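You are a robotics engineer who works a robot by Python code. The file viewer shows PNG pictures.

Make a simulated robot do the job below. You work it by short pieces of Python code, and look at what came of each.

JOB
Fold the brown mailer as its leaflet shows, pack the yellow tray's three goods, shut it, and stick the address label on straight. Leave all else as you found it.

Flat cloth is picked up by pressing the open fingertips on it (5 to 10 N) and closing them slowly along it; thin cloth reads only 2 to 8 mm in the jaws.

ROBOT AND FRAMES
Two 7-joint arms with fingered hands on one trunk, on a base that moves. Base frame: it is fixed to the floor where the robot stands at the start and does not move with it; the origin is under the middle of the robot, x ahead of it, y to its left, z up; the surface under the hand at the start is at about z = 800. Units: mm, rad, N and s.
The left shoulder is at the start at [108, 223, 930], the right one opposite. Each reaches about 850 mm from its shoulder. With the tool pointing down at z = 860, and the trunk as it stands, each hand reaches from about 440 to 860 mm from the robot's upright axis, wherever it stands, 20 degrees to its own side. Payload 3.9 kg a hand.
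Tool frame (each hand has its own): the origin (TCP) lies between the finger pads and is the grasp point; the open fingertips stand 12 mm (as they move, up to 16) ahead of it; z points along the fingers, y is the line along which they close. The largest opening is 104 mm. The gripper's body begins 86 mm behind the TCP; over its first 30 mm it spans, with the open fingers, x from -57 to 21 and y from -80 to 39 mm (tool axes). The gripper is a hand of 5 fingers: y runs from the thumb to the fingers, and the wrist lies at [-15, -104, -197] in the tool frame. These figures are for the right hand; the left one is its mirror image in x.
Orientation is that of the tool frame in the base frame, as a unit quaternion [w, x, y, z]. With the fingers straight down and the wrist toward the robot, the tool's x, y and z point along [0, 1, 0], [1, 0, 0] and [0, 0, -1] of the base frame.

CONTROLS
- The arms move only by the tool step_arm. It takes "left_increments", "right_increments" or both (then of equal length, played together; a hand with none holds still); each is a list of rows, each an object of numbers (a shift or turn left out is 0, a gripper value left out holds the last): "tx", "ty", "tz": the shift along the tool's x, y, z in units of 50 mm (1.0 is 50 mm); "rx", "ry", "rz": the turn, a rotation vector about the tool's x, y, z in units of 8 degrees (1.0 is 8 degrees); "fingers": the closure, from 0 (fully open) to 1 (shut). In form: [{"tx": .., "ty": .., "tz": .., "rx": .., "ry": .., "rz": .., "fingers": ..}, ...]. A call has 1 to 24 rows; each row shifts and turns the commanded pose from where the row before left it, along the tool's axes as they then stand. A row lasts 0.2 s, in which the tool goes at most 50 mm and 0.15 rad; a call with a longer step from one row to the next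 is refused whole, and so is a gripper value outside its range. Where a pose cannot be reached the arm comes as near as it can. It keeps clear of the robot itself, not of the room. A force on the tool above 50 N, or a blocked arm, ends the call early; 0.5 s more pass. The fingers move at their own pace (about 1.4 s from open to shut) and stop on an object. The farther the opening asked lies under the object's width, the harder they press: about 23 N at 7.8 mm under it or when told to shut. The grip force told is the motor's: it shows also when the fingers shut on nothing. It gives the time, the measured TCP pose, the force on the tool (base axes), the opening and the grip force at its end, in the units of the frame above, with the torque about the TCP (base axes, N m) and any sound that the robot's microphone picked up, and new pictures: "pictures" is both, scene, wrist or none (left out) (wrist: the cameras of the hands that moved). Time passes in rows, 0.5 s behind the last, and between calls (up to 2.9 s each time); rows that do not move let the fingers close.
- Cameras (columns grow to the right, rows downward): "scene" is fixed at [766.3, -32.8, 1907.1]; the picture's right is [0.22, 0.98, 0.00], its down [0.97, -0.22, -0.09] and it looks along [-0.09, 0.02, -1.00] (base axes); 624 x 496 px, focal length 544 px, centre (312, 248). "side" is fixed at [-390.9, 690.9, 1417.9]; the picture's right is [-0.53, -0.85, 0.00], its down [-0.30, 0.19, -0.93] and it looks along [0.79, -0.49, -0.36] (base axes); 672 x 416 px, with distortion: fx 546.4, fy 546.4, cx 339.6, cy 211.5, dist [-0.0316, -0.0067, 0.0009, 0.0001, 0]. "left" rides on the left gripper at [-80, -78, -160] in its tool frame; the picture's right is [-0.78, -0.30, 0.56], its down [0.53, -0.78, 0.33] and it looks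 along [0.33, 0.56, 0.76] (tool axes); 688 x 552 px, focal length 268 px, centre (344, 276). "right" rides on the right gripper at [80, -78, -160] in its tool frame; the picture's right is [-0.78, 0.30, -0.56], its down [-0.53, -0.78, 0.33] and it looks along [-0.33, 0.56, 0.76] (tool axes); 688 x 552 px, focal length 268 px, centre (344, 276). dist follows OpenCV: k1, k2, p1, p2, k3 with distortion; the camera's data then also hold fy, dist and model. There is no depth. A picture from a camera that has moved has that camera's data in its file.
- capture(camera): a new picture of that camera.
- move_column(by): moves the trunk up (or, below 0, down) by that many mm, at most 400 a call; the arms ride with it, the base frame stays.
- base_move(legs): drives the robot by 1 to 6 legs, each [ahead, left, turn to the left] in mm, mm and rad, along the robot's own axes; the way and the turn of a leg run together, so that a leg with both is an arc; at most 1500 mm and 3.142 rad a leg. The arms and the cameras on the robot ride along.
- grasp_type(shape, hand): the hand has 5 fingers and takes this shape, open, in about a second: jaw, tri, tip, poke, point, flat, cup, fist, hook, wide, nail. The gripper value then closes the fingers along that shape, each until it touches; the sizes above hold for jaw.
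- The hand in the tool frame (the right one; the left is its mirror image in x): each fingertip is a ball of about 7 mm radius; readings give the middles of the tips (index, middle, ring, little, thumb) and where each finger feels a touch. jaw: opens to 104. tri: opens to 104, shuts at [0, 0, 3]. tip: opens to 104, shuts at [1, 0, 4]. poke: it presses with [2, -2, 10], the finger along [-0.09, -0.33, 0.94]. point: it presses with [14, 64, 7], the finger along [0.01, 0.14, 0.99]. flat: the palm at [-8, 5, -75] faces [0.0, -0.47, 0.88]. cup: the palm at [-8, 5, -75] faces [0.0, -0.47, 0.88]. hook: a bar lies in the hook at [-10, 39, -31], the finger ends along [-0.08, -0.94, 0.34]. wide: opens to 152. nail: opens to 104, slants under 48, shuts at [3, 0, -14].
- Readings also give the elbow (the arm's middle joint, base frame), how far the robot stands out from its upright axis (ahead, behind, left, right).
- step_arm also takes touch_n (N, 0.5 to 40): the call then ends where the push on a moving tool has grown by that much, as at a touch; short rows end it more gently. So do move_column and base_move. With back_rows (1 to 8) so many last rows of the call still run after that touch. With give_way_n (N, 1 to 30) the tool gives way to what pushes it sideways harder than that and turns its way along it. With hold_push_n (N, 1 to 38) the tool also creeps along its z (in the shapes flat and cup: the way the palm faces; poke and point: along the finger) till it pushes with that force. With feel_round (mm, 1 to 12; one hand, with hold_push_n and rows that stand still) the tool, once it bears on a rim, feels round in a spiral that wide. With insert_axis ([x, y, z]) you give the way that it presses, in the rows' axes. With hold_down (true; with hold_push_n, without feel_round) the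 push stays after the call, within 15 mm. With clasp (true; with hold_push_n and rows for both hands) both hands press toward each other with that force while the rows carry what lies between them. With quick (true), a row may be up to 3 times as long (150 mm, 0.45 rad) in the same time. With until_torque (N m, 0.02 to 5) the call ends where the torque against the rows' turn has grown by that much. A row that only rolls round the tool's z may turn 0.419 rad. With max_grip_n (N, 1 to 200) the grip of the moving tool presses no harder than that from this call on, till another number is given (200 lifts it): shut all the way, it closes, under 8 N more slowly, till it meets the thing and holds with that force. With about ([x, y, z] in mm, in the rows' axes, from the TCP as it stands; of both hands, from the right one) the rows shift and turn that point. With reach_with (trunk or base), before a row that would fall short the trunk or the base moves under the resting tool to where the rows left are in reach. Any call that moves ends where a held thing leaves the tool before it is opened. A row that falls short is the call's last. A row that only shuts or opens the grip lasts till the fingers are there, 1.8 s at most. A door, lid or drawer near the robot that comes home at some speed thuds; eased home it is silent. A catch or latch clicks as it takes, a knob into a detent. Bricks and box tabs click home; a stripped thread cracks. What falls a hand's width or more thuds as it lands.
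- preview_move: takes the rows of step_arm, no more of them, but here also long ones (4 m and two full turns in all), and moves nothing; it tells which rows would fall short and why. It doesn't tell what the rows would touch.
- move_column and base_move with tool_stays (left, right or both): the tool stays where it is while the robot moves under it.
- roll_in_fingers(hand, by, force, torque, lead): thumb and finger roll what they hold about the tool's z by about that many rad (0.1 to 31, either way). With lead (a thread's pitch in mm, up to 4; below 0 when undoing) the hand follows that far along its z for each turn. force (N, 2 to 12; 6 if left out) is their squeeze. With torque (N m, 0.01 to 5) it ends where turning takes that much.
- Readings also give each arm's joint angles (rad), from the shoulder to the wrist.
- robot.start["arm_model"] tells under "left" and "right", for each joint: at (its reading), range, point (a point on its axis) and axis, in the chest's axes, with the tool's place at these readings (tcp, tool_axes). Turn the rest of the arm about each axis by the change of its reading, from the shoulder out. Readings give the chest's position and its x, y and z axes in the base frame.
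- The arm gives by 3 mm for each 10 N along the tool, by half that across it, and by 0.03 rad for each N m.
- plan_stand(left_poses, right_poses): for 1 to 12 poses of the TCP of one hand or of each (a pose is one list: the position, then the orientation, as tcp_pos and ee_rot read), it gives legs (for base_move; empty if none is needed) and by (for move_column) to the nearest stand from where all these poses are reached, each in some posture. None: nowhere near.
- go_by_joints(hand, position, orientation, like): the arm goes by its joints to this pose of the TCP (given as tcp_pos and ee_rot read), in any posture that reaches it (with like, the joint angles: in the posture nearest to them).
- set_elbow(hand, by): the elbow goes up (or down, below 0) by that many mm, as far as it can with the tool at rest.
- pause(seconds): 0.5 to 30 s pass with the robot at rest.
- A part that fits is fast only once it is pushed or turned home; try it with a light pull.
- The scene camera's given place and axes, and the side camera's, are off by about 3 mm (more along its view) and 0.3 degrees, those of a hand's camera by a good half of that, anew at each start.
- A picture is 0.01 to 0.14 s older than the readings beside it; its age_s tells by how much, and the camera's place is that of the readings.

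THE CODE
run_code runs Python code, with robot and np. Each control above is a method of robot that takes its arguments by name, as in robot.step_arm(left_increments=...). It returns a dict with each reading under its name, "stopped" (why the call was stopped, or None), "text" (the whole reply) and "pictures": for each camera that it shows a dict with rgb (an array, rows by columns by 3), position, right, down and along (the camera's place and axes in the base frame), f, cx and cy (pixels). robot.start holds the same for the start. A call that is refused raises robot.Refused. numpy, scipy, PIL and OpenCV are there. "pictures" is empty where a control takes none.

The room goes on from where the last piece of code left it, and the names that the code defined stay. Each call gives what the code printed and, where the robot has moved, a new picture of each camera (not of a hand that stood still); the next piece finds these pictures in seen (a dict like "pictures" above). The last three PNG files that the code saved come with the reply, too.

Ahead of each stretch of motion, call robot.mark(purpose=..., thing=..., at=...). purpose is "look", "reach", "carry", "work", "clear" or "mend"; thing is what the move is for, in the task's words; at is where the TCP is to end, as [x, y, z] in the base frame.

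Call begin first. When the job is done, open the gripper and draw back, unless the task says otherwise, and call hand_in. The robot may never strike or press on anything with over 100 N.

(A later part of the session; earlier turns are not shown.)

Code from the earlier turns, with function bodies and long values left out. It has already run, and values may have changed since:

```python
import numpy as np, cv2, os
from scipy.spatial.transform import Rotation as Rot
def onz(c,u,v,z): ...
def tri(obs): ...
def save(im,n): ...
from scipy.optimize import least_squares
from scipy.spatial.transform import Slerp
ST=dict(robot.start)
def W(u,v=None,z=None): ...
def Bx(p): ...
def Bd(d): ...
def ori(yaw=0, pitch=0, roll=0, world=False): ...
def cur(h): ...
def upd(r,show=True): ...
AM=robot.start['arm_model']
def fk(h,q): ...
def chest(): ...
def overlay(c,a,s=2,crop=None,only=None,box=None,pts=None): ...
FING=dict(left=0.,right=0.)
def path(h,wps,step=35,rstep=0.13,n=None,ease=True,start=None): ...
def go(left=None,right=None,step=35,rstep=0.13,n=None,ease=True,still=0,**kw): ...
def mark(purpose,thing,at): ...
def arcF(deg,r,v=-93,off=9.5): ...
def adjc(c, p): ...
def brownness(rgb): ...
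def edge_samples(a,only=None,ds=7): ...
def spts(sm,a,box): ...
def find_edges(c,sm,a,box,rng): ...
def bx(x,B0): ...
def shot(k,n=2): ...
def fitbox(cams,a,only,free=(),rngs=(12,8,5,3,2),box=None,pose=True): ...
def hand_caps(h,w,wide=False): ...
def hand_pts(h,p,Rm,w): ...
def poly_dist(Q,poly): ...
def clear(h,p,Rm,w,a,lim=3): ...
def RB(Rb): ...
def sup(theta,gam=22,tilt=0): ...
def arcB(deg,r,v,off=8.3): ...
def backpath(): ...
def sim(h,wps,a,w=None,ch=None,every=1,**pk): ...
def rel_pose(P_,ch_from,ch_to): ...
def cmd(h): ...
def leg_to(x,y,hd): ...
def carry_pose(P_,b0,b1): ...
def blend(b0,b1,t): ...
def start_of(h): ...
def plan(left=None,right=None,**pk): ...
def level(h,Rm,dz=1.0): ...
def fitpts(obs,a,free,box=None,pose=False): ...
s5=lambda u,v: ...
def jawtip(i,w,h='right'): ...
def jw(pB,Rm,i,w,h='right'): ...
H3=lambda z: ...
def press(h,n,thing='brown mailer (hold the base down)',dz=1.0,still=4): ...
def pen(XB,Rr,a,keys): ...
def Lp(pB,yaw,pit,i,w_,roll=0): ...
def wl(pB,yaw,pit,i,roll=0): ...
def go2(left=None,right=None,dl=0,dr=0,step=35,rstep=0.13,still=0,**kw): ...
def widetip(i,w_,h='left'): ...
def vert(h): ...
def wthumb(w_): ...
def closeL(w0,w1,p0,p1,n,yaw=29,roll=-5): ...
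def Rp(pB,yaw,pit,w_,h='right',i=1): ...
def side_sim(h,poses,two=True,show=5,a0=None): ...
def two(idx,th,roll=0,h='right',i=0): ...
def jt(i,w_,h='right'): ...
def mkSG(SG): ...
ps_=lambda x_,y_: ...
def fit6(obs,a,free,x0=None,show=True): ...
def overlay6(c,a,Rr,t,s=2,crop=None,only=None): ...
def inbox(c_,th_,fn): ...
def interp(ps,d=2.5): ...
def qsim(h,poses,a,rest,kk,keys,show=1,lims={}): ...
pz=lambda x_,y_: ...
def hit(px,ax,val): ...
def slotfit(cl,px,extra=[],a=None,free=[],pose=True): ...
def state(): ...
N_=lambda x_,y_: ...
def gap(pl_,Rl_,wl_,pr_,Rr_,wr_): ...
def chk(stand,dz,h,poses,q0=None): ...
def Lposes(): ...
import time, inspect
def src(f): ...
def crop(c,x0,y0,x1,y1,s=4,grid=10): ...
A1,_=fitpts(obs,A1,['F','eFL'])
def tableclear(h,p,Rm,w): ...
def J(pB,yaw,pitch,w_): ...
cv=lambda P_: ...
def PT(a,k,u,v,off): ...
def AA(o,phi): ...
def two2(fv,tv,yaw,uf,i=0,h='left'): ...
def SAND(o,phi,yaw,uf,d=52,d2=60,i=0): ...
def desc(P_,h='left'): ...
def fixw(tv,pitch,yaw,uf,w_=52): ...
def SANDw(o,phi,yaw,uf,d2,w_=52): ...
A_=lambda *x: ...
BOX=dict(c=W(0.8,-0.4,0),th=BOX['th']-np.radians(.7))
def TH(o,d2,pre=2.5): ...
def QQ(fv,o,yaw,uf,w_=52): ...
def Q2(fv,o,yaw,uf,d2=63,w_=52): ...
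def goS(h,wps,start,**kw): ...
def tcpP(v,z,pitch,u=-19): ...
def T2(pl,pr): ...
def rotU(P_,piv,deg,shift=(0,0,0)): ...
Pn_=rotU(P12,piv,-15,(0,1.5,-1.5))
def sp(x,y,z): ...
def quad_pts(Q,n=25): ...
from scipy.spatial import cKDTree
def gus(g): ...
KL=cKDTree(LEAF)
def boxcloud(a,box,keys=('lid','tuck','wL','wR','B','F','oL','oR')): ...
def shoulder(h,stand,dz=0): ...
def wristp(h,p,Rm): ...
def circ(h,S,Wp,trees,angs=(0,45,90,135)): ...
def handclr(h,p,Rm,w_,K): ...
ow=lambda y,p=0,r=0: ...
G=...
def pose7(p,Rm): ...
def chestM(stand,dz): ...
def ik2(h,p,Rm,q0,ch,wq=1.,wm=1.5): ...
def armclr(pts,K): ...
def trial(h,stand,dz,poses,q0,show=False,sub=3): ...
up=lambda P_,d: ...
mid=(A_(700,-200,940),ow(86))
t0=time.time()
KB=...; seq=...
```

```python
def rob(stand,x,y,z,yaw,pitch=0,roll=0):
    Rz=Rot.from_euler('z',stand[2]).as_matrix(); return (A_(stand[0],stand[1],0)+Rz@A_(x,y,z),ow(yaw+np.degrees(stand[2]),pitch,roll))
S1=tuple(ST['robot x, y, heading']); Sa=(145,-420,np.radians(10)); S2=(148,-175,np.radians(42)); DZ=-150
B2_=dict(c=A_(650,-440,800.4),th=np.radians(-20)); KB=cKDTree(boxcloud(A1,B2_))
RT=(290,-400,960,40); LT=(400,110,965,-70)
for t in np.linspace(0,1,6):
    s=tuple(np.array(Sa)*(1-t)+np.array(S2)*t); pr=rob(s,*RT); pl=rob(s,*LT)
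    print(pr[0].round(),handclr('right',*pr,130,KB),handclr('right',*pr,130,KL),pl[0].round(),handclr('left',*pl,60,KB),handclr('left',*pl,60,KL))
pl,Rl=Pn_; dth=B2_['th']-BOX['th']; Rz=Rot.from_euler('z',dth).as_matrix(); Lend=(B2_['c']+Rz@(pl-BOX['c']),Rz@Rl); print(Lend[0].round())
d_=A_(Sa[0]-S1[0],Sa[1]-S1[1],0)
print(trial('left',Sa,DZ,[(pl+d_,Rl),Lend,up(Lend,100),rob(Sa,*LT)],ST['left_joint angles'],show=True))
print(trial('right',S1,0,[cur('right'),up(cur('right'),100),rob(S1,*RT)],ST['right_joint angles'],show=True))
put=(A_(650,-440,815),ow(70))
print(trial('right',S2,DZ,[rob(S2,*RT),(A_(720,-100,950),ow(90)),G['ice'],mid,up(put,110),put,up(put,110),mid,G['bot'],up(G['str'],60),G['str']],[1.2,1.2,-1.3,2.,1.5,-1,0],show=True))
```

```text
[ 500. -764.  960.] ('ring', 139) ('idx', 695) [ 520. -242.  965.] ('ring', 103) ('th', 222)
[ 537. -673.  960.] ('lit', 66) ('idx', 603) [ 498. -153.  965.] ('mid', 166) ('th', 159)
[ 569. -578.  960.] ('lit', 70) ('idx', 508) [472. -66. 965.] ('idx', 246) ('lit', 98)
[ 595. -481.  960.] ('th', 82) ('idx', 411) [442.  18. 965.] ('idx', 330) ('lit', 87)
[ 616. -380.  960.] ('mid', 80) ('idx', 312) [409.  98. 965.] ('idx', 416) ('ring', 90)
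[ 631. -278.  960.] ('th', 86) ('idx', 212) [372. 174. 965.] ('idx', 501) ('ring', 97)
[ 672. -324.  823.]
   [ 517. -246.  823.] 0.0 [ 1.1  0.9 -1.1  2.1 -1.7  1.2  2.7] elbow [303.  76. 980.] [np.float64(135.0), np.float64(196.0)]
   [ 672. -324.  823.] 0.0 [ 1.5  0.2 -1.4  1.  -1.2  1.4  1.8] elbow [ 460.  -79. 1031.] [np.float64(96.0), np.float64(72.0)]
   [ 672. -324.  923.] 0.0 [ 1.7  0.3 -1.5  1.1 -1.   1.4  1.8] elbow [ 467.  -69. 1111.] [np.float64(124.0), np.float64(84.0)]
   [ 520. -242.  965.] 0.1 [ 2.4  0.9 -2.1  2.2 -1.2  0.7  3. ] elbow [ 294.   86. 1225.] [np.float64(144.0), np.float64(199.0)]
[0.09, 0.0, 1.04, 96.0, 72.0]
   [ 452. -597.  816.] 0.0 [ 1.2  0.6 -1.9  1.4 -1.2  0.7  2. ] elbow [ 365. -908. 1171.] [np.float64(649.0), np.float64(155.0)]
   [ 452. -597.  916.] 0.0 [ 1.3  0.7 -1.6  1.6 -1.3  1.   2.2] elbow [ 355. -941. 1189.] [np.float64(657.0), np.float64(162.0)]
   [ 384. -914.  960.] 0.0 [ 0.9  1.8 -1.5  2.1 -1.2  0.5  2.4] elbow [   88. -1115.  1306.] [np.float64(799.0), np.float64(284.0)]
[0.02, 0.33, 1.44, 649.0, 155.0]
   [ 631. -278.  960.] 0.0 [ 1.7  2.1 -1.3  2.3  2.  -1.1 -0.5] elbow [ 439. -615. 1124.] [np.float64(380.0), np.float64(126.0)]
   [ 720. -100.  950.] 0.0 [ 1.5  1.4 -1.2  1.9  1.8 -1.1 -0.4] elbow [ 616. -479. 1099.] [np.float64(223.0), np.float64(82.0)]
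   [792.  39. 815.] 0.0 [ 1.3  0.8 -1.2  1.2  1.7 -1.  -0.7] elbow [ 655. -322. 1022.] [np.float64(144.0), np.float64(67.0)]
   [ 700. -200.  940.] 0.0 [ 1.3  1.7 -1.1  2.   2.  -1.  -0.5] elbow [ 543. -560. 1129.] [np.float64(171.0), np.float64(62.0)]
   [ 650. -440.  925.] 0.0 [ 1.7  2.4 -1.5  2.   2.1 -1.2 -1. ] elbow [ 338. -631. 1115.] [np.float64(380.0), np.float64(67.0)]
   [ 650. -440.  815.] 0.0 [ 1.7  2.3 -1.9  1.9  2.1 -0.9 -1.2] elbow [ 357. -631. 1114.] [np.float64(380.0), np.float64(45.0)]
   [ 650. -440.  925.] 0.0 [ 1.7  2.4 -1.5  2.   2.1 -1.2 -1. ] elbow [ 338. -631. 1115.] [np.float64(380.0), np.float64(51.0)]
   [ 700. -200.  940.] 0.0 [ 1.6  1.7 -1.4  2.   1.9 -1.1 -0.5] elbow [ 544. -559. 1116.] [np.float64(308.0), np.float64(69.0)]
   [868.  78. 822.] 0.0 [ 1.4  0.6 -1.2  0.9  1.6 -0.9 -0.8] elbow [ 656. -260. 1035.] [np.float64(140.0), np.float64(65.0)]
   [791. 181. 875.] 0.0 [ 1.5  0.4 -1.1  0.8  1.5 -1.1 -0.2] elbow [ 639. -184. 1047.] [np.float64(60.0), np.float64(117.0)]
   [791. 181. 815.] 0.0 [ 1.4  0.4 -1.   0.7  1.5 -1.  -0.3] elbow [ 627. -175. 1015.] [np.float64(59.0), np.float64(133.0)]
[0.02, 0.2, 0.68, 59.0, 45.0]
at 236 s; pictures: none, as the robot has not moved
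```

```python
print(trial('right',S2,DZ,[rob(S2,*RT),(A_(720,-100,950),ow(90)),G['ice'],mid,up(put,110),put,up(put,110),mid,G['bot'],up(G['str'],60),G['str']],[0.9,1.8,-1.5,2.1,-1.2,.5,2.4],show=True))
for yw in(-40,-20):
  LT=(410,110,965,yw)
  print(trial('left',Sa,DZ,[(pl+d_,Rl),Lend,up(Lend,100),rob(Sa,*LT)],ST['left_joint angles'],show=True))
```

```text
[ 631. -278.  960.] 0.0 [ 1.   2.2 -1.   2.3 -0.8  0.8  2.3] elbow [ 427. -595. 1231.] [np.float64(380.0), np.float64(126.0)]
   [ 720. -100.  950.] 0.0 [-0.3  2.1  0.2  1.9 -0.6  0.6  2.3] elbow [ 592. -445. 1263.] [np.float64(223.0), np.float64(117.0)]
   [792.  39. 815.] 0.0 [-1.1  2.5  0.6  1.2 -0.3  0.6  2. ] elbow [ 661. -274. 1168.] [np.float64(140.0), np.float64(130.0)]
   [ 700. -200.  940.] 0.0 [ 0.2  2.2 -0.4  2.  -0.4  0.6  2.1] elbow [ 531. -501. 1287.] [np.float64(171.0), np.float64(89.0)]
   [ 650. -440.  925.] 0.0 [ 1.   2.4 -1.4  2.  -0.5  0.8  1.7] elbow [ 364. -593. 1261.] [np.float64(380.0), np.float64(67.0)]
   [ 650. -440.  815.] 0.0 [ 1.   2.2 -1.7  1.9 -0.3  0.6  1.4] elbow [ 422. -598. 1227.] [np.float64(380.0), np.float64(45.0)]
   [ 650. -440.  925.] 0.0 [ 0.9  2.4 -1.4  2.  -0.3  0.8  1.6] elbow [ 373. -580. 1282.] [np.float64(380.0), np.float64(51.0)]
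   [ 700. -200.  940.] 0.0 [ 0.3  2.1 -0.4  2.  -0.6  0.6  2.2] elbow [ 532. -513. 1272.] [np.float64(308.0), np.float64(69.0)]
   [868.  78. 822.] 16.8 [-1.2  2.6  0.6  1.1 -0.3  0.4  2. ] elbow [ 657. -243. 1164.] [np.float64(134.0), np.float64(107.0)]
   [791. 181. 875.] 42.9 [-1.2  2.6  0.9  1.2 -0.8  0.5  2.9] elbow [ 656. -240. 1168.] [np.float64(74.0), np.float64(163.0)]
   [791. 181. 815.] 64.0 [-1.2  2.6  0.8  1.3 -0.7  0.3  2.8] elbow [ 657. -242. 1166.] [np.float64(69.0), np.float64(164.0)]
[63.98, 0.0, 1.05, 69.0, 45.0]
   [ 517. -246.  823.] 0.0 [ 1.1  0.9 -1.1  2.1 -1.7  1.2  2.7] elbow [303.  76. 980.] [np.float64(135.0), np.float64(196.0)]
   [ 672. -324.  823.] 0.0 [ 1.5  0.2 -1.4  1.  -1.2  1.4  1.8] elbow [ 460.  -79. 1031.] [np.float64(96.0), np.float64(72.0)]
   [ 672. -324.  923.] 0.0 [ 1.7  0.3 -1.5  1.1 -1.   1.4  1.8] elbow [ 467.  -69. 1111.] [np.float64(124.0), np.float64(84.0)]
   [ 530. -240.  965.] 53.1 [ 2.7  0.7 -2.6  2.1 -0.8  0.4  3. ] elbow [ 293.   29. 1314.] [np.float64(149.0), np.float64(210.0)]
[53.15, 0.0, 1.04, 96.0, 72.0]
   [ 517. -246.  823.] 0.0 [ 1.1  0.9 -1.1  2.1 -1.7  1.2  2.7] elbow [303.  76. 980.] [np.float64(135.0), np.float64(196.0)]
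   [ 672. -324.  823.] 0.0 [ 1.5  0.2 -1.4  1.  -1.2  1.4  1.8] elbow [ 460.  -79. 1031.] [np.float64(96.0), np.float64(72.0)]
   [ 672. -324.  923.] 0.0 [ 1.7  0.3 -1.5  1.1 -1.   1.4  1.8] elbow [ 467.  -69. 1111.] [np.float64(124.0), np.float64(84.0)]
   [ 530. -240.  965.] 106.3 [ 2.6  0.7 -2.6  2.  -0.6  0.4  3. ] elbow [ 302.   34. 1303.] [np.float64(157.0), np.float64(219.0)]
[106.34, 0.0, 1.04, 96.0, 72.0]
at 236 s; pictures: none, as the robot has not moved
```

```python
ch1=chest(); qn=np.array(ST['right_joint angles'])
KB0=cKDTree(boxcloud(A1,BOX))
pU=(cur('right')[0]+Bd_inv if False else W(-30,-100,115),ori(88,4))
qU,e,pts,m=ik2('right',*pU,qn,ch1,wm=0); print(qU.round(2),e)
for RTc in((290,-400,960,40),(310,-380,960,20),(330,-380,960,5)):
    pT=rob(S1,*RTc); qT,e,pts,m=ik2('right',*pT,np.array([1.2,1.3,-1.3,2.,1.5,-1,0]),ch1,wq=.3); print(RTc,qT.round(2),round(e,1),pts[3].round())
    for t in np.linspace(0,1,7):
        a_,b_,P_=fk('right',qU*(1-t)+qT*t); p=ch1[1]@a_+ch1[0]; Rm=ch1[1]@b_
        print('    ',Bx(p).round(),'z-axis',Rm[:,2].round(2),'y',Rm[:,1].round(2),handclr('right',p,Rm,60,KB0))
```

```text
[ 1.77  0.62 -2.44  1.7  -0.33  0.45  1.53] 0.0027023447287119456
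(290, -400, 960, 40) [ 0.96  1.81 -1.48  2.08  1.92 -0.5  -0.75] 0.0 [   86. -1109.  1307.]
     [ -30. -100.  115.] z-axis [-0.01  0.07 -1.  ] y [-0.21  0.97  0.07] ('th', 32)
     [ -5. -93. 135.] z-axis [ 0.07  0.33 -0.94] y [0.02 0.94 0.33] ('th', 39)
     [  18. -143.  143.] z-axis [ 0.22  0.36 -0.91] y [0.27 0.87 0.41] ('lit', 26)
     [  11. -222.  136.] z-axis [ 0.28  0.26 -0.93] y [0.49 0.79 0.37] ('mid', 52)
     [ -32. -299.  127.] z-axis [ 0.22  0.12 -0.97] y [0.63 0.74 0.24] ('idx', 134)
     [ -97. -354.  132.] z-axis [ 0.11  0.03 -0.99] y [0.68 0.73 0.09] ('idx', 211)
     [-165. -381.  160.] z-axis [ 0. -0. -1.] y [ 0.64  0.77 -0.  ] ('idx', 249)
(310, -380, 960, 20) [ 0.73  1.77 -1.29  2.21  1.1  -0.42  0.37] 0.0 [  105. -1108.  1311.]
     [ -30. -100.  115.] z-axis [-0.01  0.07 -1.  ] y [-0.21  0.97  0.07] ('th', 32)
     [-27. -79. 129.] z-axis [-0.02  0.32 -0.95] y [0.03 0.95 0.32] ('th', 33)
     [ -16. -105.  141.] z-axis [ 0.06  0.43 -0.9 ] y [0.3  0.85 0.43] ('th', 43)
     [ -16. -166.  144.] z-axis [ 0.14  0.42 -0.9 ] y [0.54 0.73 0.42] ('lit', 57)
     [ -38. -240.  142.] z-axis [ 0.17  0.31 -0.94] y [0.71 0.62 0.33] ('mid', 105)
     [ -84. -310.  145.] z-axis [ 0.12  0.16 -0.98] y [0.82 0.54 0.19] ('idx', 181)
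     [-143. -362.  160.] z-axis [ 0.  0. -1.] y [ 0.87  0.5  -0.  ] ('idx', 237)
(330, -380, 960, 5) [ 0.75  1.7  -1.27  2.25  0.76 -0.62  0.91] 0.0 [  120. -1108.  1295.]
     [ -30. -100.  115.] z-axis [-0.01  0.07 -1.  ] y [-0.21  0.97  0.07] ('th', 32)
     [-25. -76. 128.] z-axis [-0.02  0.3  -0.95] y [0.06 0.95 0.3 ] ('th', 33)
     [-12. -98. 142.] z-axis [ 0.05  0.42 -0.91] y [0.36 0.84 0.41] ('th', 42)
     [  -8. -155.  147.] z-axis [ 0.12  0.41 -0.9 ] y [0.61 0.69 0.4 ] ('lit', 48)
     [ -25. -229.  146.] z-axis [ 0.15  0.32 -0.94] y [0.79 0.52 0.31] ('idx', 89)
     [ -66. -302.  148.] z-axis [ 0.11  0.17 -0.98] y [0.91 0.38 0.17] ('idx', 165)
     [-123. -364.  160.] z-axis [ 0.  0. -1.] y [ 0.97  0.26 -0.  ] ('idx', 245)
at 236 s; pictures: none, as the robot has not moved
```

```python
RT=(310,-380,960,20); pT=rob(S1,*RT); qT=ik2('right',*pT,np.array([1.2,1.3,-1.3,2.,1.5,-1,0]),ch1,wq=.3)[0]
def fkw(h,q,ch): a_,b_,_=fk(h,q); return ch[1]@a_+ch[0],ch[1]@b_
wp=[(W(-21,-95,50),ori(94,0)),(W(-24,-98,105),ori(88,10))]
for t,dv in((.33,-20),(.55,-15),(.78,0)):
    p,Rm=fkw('right',qU*(1-t)+qT*t,ch1); wp.append((p+W(-10,dv,0)-W(0,0,0),Rm))
wp.append(pT+(0.,))
st=(cmd('right')[0],ori(94,-4.5)); print(Bx(st[0]).round(1))
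rows,f=path('right',wp,start=st); print(len(rows),robot.preview_move(right_increments=rows)['text'][:200])
mark('clear','brown mailer (let go of the base)',pT[0])
r=upd(robot.step_arm(right_increments=rows)); FING['right']=f
state(); print(r['right_joint angles'],r['right_elbow'],r['left_joint angles'])
```

```text
[-21.8 -94.9   3.5]
17 every row is in reach
right fingertips at the last pose, as now bent (base frame): [[427.0, -869.0, 958.0], [435.0, -884.0, 958.0], [439.0, -900.0, 961.0], [449.0, -912.0, 973.0], [368.0, -909.0, 958.
t 237.2 stopped: stopped in row 3 (right hand): the held thing left the tool; the commanded pose is now the measured one
  l tcpB [-16.9 116.2  23.6] F [ 0.1 -0.   1. ] w 12.1 gf 22.7 idx [-23.  104.3  20.8] th [-18.1 122.7  24.1]
  r tcpB [-18.1 -94.2  36.2] F [ 0.7 -0.7  1.3] w 56.3 gf 0.0 idx [-26.8 -58.5  31.4] th [ -16.4 -130.8   34. ]
   | left_touch: [[-6.4, 7.8, 4.4], [10.7, 8.1, 3.6], [28.5, 7.1, -1.2], [43.2, 6.9, -12.2], [-0.9, -0.5, 0.3]]
   | right joints allow a turn about the tool's z of: [0.524, -5.76]
   | stopped in row 3 (right hand): the held thing left the tool; the commanded pose is now the measured one
left tcp [-16.9 116.2  23.6] yaw -90.5 pitch -0.8 roll -0.5 [array([-23., 104.,  21.]), array([ -6., 103.,  21.]), array([ 12., 103.,  25.]), array([ 26., 104.,  35.]), array([-18., 123.,  24.])]
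right tcp [-18.1 -94.2  36.2] yaw 93.9 pitch -1.2 roll -0.3 [array([-27., -58.,  31.]), array([ -9., -58.,  31.]), array([  6., -55.,  35.]), array([ 20., -52.,  47.]), array([ -16., -131.,   34.])]
[1.578, 0.501, -2.389, 1.51, -0.48, 0.475, 1.539] [389.6, -874.3, 1254.9] [0.71, 0.67, -1.126, 1.614, -1.759, 0.988, 2.306]
at 237 s; pictures: scene, right, side
```

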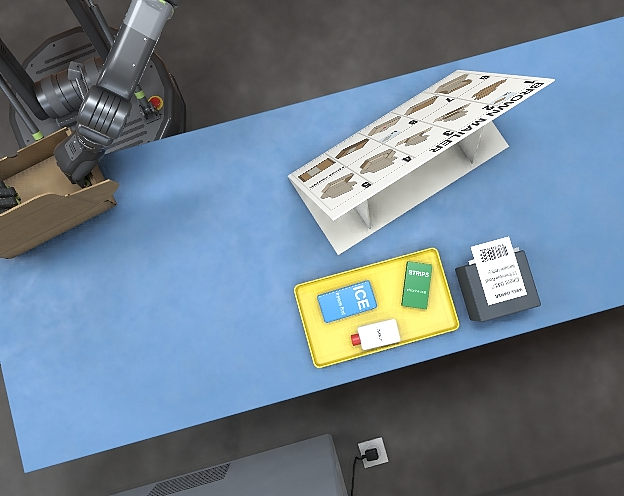

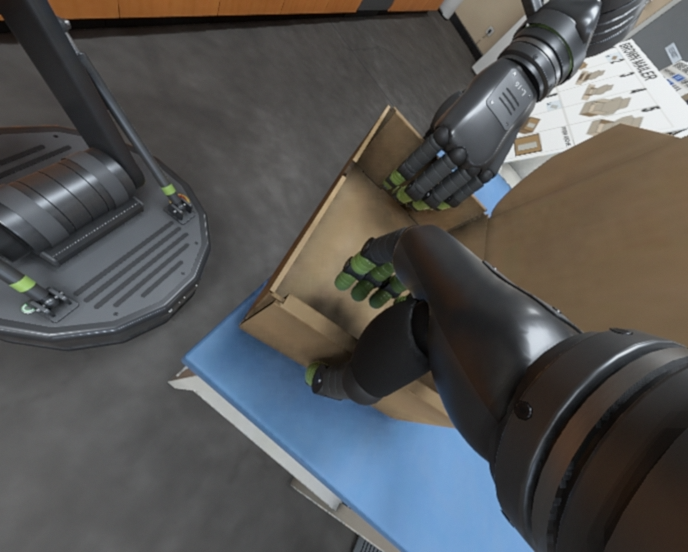

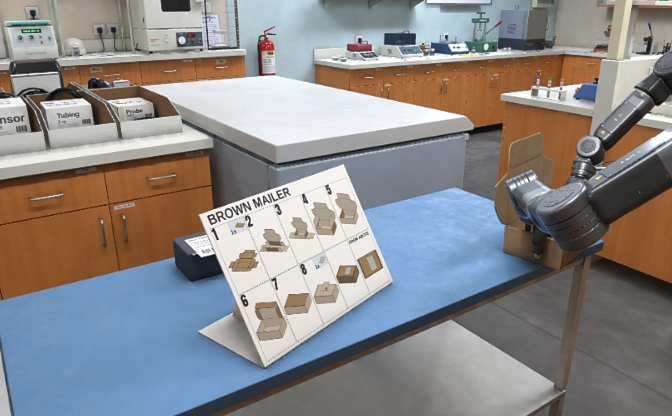

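```python
FING['right']=1-58/104
wp[0]=(W(-20,-97,70),ori(93,2))
mark('clear','brown mailer (let go of the base)',pT[0])
r=go(right=wp)
state(); print(r['right_joint angles'],r['right_elbow'],r['left_joint angles'])
cs=shot('scene'); cr=shot('right'); cl=shot('left')
a,b=fitbox([cs,cl,cr],A1,['oL','oR','F','B','base','lid'],free=('F','B','lid'),rngs=(8,5,3,2))
save(overlay(cs,a,3,crop=(0,80,220,280),box=b),'a.png'); save(overlay(cr,a,1.5,box=b),'c.png')
```

```text
t 242.1 stopped: None
  l tcpB [-18.8 114.5  22.7] F [-0.1 -0.3  0.6] w 10.4 gf 23.1 idx [-25.6 102.3  20. ] th [-19.6 120.1  22.4]
  r tcpB [-144.2 -364.3  157.2] F [-0.4  0.5  0.2] w 94.5 gf 0.1 idx [ -89.8 -342.8  154.9] th [-201.9 -380.5  155.7]
   | left_touch: [[-7.1, 7.7, 3.6], [11.1, 7.7, 2.9], [27.4, 7.3, 0.2], [43.2, 6.2, -12.5], [-0.7, -2.5, 0.5]]
   | right joints allow a turn about the tool's z of: [2.269, -3.491]
left tcp [-18.8 114.5  22.7] yaw -90.4 pitch -0.9 roll -0.5 [array([-26., 102.,  20.]), array([ -8., 102.,  20.]), array([  8., 102.,  21.]), array([ 25., 103.,  35.]), array([-20., 120.,  22.])]
right tcp [-144.2 -364.3  157.2] yaw 15.6 pitch 0.3 roll 0.2 [array([ -90., -343.,  155.]), array([ -85., -359.,  154.]), array([ -79., -375.,  157.]), array([ -78., -391.,  177.]), array([-202., -381.,  156.])]
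[1.733, 1.822, -2.15, 2.217, 1.169, -0.62, 0.171] [72.2, -1112.5, 1253.9] [0.705, 0.665, -1.127, 1.6, -1.759, 0.981, 2.297]
fit n [88, 25, 77] med 0.59 [ 454.2 -506.7  800.4] 15.69 {'F': np.float64(82.4), 'B': np.float64(82.2), 'eBR': 90, 'eFR': 90, 'oR': 90, 'eBL': 90, 'iR': 181, 'eFL': 90, 'sR': 88, 'lid': np.float64(-6.0), 'wL': 3.5, 'oL': 90, 'iL': 181, 'sL': 88}
at 243 s; pictures: scene, right, side, a.png, c.png
```

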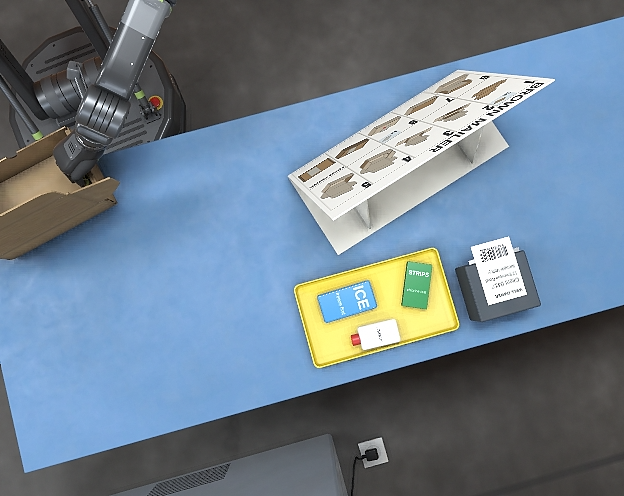

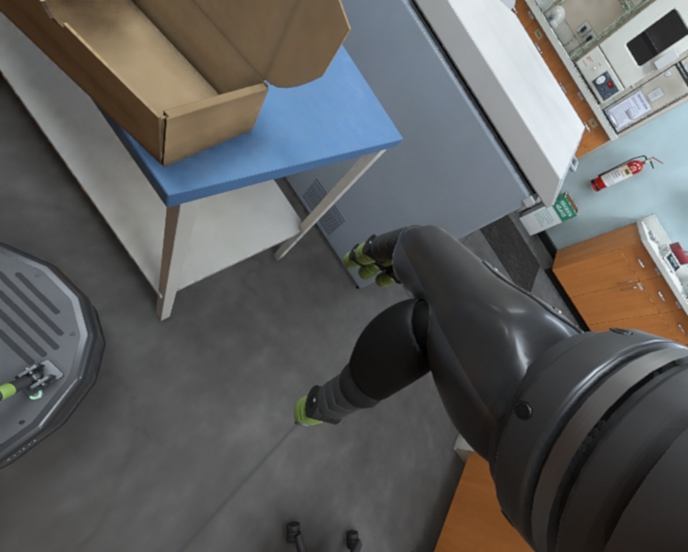

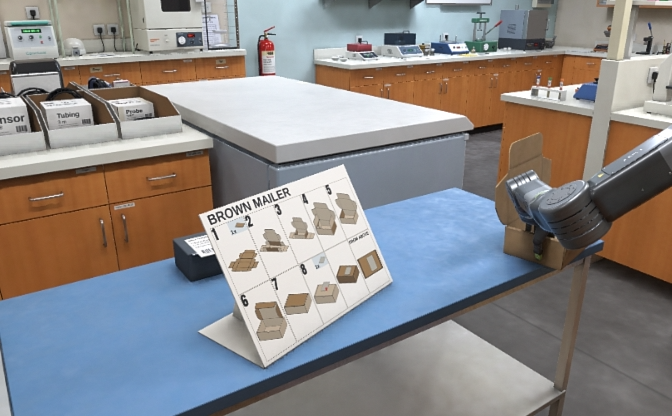

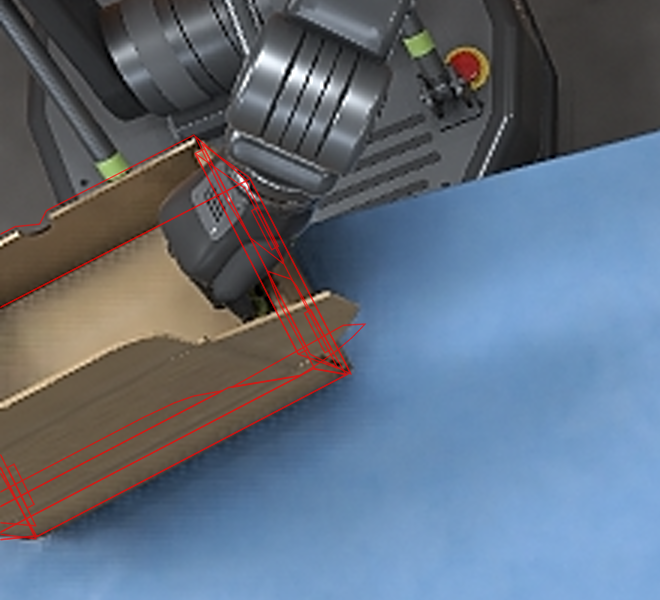

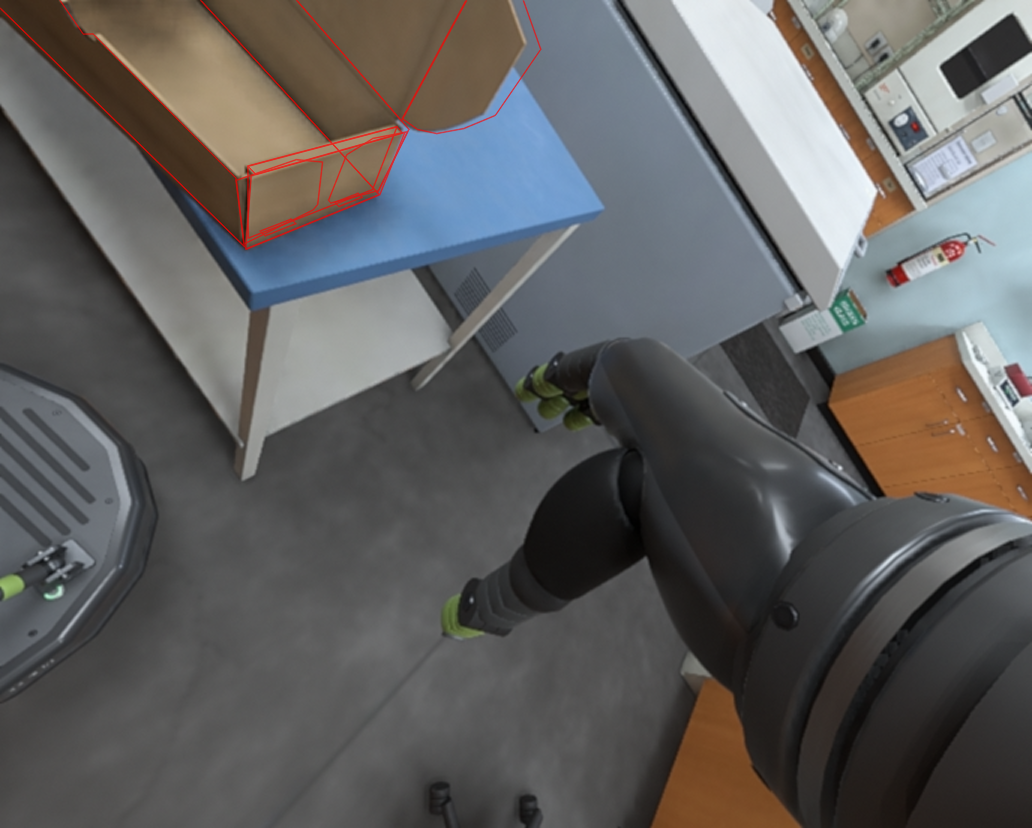

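```python
cd=shot('side')
X,e=tri([(cr,158,296),(cd,554,393)]); print('shelf front right',X.round(),e)
print('leg foot',onz(cr,163,319,0).round())
for px in((104,340),(95,308),(62,272),(90,385)):
    print([ (np.linalg.norm(onz(cr,*px,z)[:2]-S1[:2]).round(),onz(cr,*px,z)[:2].round()) for z in(50,150,250)])
for px in((186,110),(180,90),(165,55),(10,110)):
    print([ (np.linalg.norm(onz(cs,*px,z)[:2]-S1[:2]).round()) for z in(50,150,250)])
print([onz(cd,*px,X[2]).round() for px in((500,375),(400,415))])
```

```text
shelf front right [ 433. -640.  257.] [array([ 4.4, -4.4]), array([4.7, 2.7])]
leg foot [ 433. -665.    0.]
[(np.float64(259.0), array([ 273., -655.])), (np.float64(267.0), array([ 275., -675.])), (np.float64(276.0), array([ 276., -694.]))]
[(np.float64(266.0), array([ 295., -555.])), (np.float64(266.0), array([ 294., -584.])), (np.float64(268.0), array([ 294., -613.]))]
[(np.float64(289.0), array([ 275., -418.])), (np.float64(271.0), array([ 277., -460.])), (np.float64(258.0), array([ 278., -501.]))]
[(np.float64(250.0), array([ 198., -754.])), (np.float64(263.0), array([ 207., -764.])), (np.float64(276.0), array([ 215., -774.]))]
[np.float64(265.0), np.float64(284.0), np.float64(307.0)]
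[np.float64(267.0), np.float64(275.0), np.float64(289.0)]
[np.float64(309.0), np.float64(292.0), np.float64(284.0)]
[np.float64(355.0), np.float64(296.0), np.float64(240.0)]
[array([ 607., -561.,  257.]), array([ 633., -160.,  257.])]
at 245 s; pictures: none, as the robot has not moved
```

```python
BOX=dict(c=A_(453,-507,800.4),th=np.radians(15.6)); A1.update(F=84,B=85,lid=-4)
pL0,RL0=cur('left'); relB=(RL0.T@(BOX['c']-pL0),BOX['th']-np.arctan2(RL0[1,1],RL0[0,1]))
def box_from_L():
    p,Rm=cur('left'); c_=p+Rm@relB[0]; c_[2]=800.4; return dict(c=c_,th=relB[1]+np.arctan2(Rm[1,1],Rm[0,1]))
Sa=(143,-410,S1[2])
mark('carry','brown mailer (slide it onto the table, toward the tray)',pL0+A_(Sa[0]-S1[0],Sa[1]-S1[1],0))
r=upd(robot.base_move(legs=[leg_to(*Sa)])); print(r['robot x, y, heading'])
BOX=box_from_L(); print(BOX); state()
cs=shot('scene'); save(overlay(cs,A1,3,crop=(0,80,320,320)),'a.png')
```

```text
t 247.4 stopped: None
  l tcpB [132.4 241.8  23.7] F [-0.7 -0.4 -1.2] w 10.3 gf 22.8 idx [124.7 229.5  18.9] th [131.8 247.4  23.4]
  r tcpB [  -2.6 -234.4  155.8] F [0.4 0.5 0.1] w 94.5 gf 0.1 idx [  52.2 -213.9  153.4] th [ -60.6 -249.5  154.5]
   | left_touch: [[-7.7, 7.4, 3.6], [11.1, 6.8, 2.8], [27.2, 5.7, -0.9], [41.9, 5.3, -12.6], [-0.8, -0.7, 1.4]]
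[138.9, -407.4, 0.172]
{'c': array([ 566.38663134, -346.80995429,  800.4       ]), 'th': np.float64(0.27225969759917756)}
left tcp [-19.9 118.   23.7] yaw -91.6 pitch -1.1 roll -0.4 [array([-28., 106.,  19.]), array([-10., 106.,  20.]), array([  7., 106.,  25.]), array([ 21., 107.,  35.]), array([-21., 124.,  23.])]
right tcp [-154.9 -358.2  155.8] yaw 14.5 pitch 0.1 roll 0.2 [array([-100., -338.,  153.]), array([ -95., -354.,  152.]), array([ -90., -371.,  155.]), array([ -89., -386.,  175.]), array([-213., -373.,  154.])]
at 248 s; pictures: scene, right, left, side, a.png
```

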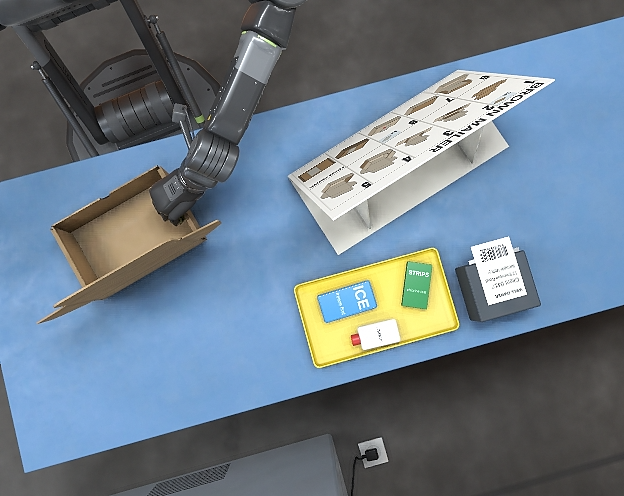

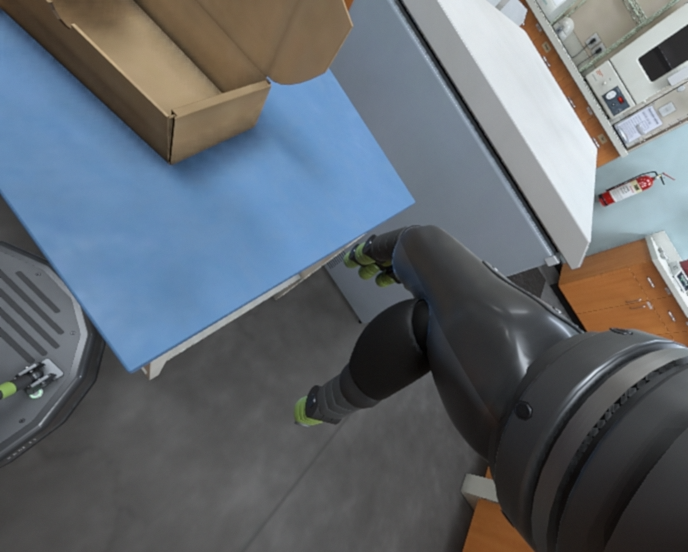

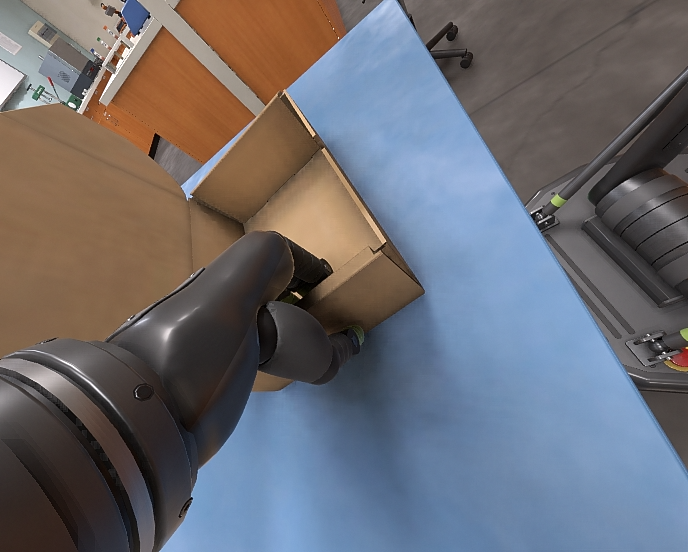

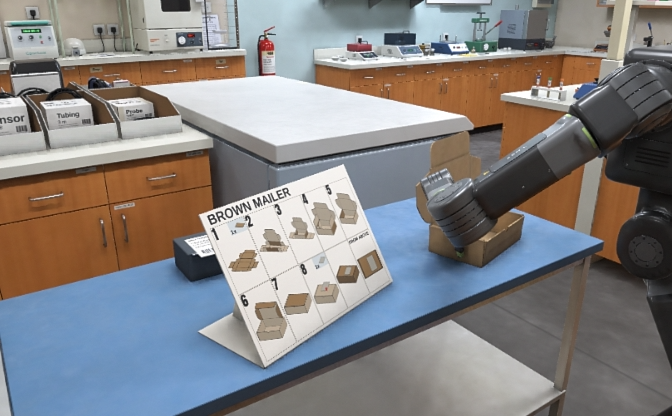

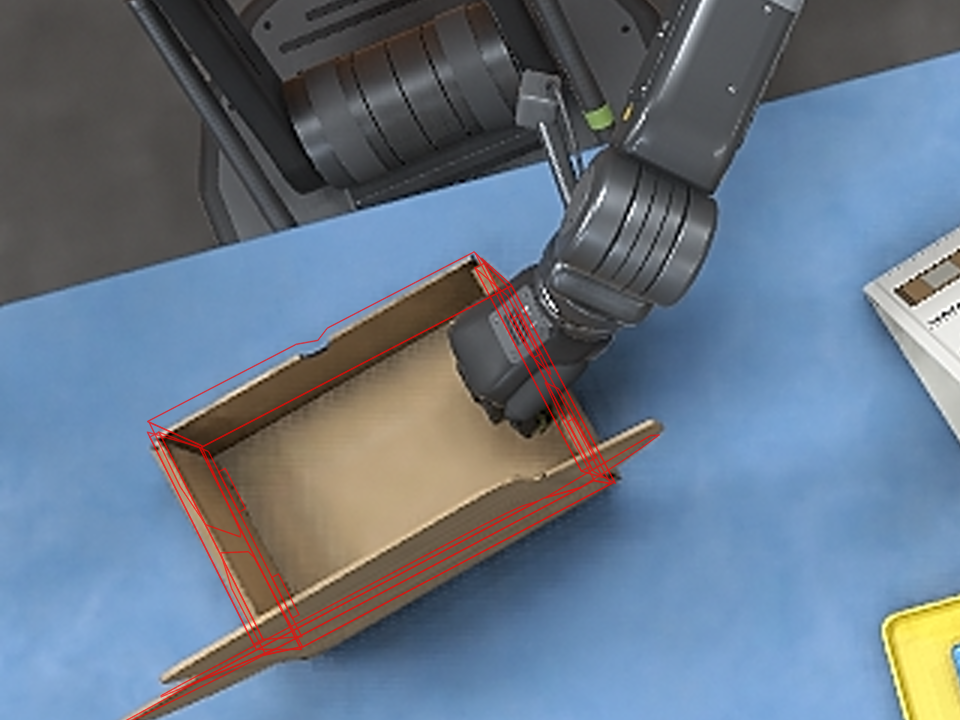

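```python
q=np.array(ST['right_joint angles'])
for q4 in(2.2,2.35,2.5):
    q[3]=q4; P_=fk('right',q)[2]; print(q4,np.linalg.norm(P_[5]-P_[1]).round())
Sa=tuple(ST['robot x, y, heading'])
for dz in(-100,-150):
    print(dz,trial('right',Sa,dz,[cur('right')],ST['right_joint angles'],show=True),trial('left',Sa,dz,[cur('left')],ST['left_joint angles'],show=True))
print(ST['left_elbow'],ST['right_elbow'])
```

```text
2.2 322.0
2.35 281.0
2.5 238.0
   [ 514. -734.  956.] 0.0 [ 1.5  2.  -1.5  2.4  1.5 -0.8  0.1] elbow [ 165. -944. 1179.] [np.float64(704.0), np.float64(300.0)]
   [ 516. -238.  824.] 0.0 [ 0.9  0.8 -1.1  1.9 -1.7  1.1  2.6] elbow [ 285.   69. 1007.] [np.float64(139.0), np.float64(202.0)]
-100 [0.01, 0.6, 2.36, 704.0, 300.0] [0.01, 0.44, 1.92, 139.0, 202.0]
   [ 514. -734.  956.] 0.0 [ 1.7  2.  -1.4  2.4  1.7 -1.   0. ] elbow [ 164. -938. 1115.] [np.float64(673.0), np.float64(300.0)]
   [ 516. -238.  824.] 0.0 [ 1.1  0.8 -1.1  2.  -1.7  1.2  2.7] elbow [305.  85. 981.] [np.float64(131.0), np.float64(202.0)]
-150 [0.02, 0.55, 2.38, 673.0, 300.0] [0.02, 0.32, 2.04, 131.0, 202.0]
[258.9, 33.3, 1071.8] [183.8, -951.4, 1252.4]
at 248 s; pictures: none, as the robot has not moved
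```

```python
pL0,RL0=cur('left')
mark('carry','brown mailer (bow the trunk to reach on toward the tray)',pL0)
r=upd(robot.move_column(by=-150,tool_stays='both')); print(r['chest position'],r['chest axes'],r['left_joint angles'],r['right_joint angles'],r['left_elbow'],r['right_elbow'],r['stands out'])
print(chestM(tuple(r['robot x, y, heading']),-150))
cs=shot('scene'); cr=shot('right'); cl=shot('left')
A1.update(lid=2)
a,b=fitbox([cs,cl,cr],A1,['oL','oR','F','B','base','lid','wL','wR','tuck'],free=('F','B','lid','wL','wR','tuck'),rngs=(8,5,3,2))
save(overlay(cs,a,3,crop=(0,80,320,350),box=b),'a.png'); save(overlay(cr,a,1.5,box=b),'c.png')
```

```text
t 250.8 stopped: None
  l tcpB [-20.8 117.5  24.4] F [-0.3  0.1 -0.3] w 10.3 gf 23.0 idx [-26.5 105.2  19.7] th [-20.3 122.9  24. ]
  r tcpB [-155.8 -357.8  158.7] F [-0.  -1.2 -0.1] w 94.5 gf 0.1 idx [-101.  -337.3  156. ] th [-213.8 -372.9  157.3]
   | left_touch: [[-6.0, 9.4, 3.4], [9.8, 8.8, 2.3], [27.2, 6.0, -0.9], [42.0, 5.1, -13.9], [-0.3, -0.8, 0.9]]
[138.1, -407.4, 1122.8] [[0.9811, 0.1735, -0.0861], [-0.1741, 0.9847, 0.001], [0.085, 0.014, 0.9963]] [0.96, 0.789, -1.004, 1.97, -1.686, 1.222, 2.618] [1.932, 1.955, -1.62, 2.349, 1.609, -1.141, 0.059] [291.4, 70.5, 970.1] [170.6, -940.3, 1089.7] [460.0, 400.0, 519.0, 598.0]
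(array([ 158.03120199, -404.07659523, 1115.30379747]), array([[ 0.97134346, -0.17115318,  0.16491961],
       [ 0.16873835,  0.98524443,  0.02864925],
       [-0.16738954,  0.        ,  0.98589084]]))
fit n [291, 125, 72] med 0.28 [ 571.8 -344.7  800.4] 18.34 {'F': np.float64(84.6), 'B': np.float64(79.0), 'eBR': 90, 'eFR': 90, 'oR': 90, 'eBL': 90, 'iR': 181, 'eFL': 90, 'sR': 88, 'lid': np.float64(13.6), 'wL': np.float64(1.1), 'oL': 90, 'iL': 181, 'sL': 88, 'wR': np.float64(8.1), 'tuck': np.float64(-43.6)}
at 252 s; pictures: scene, side, a.png, c.png
```

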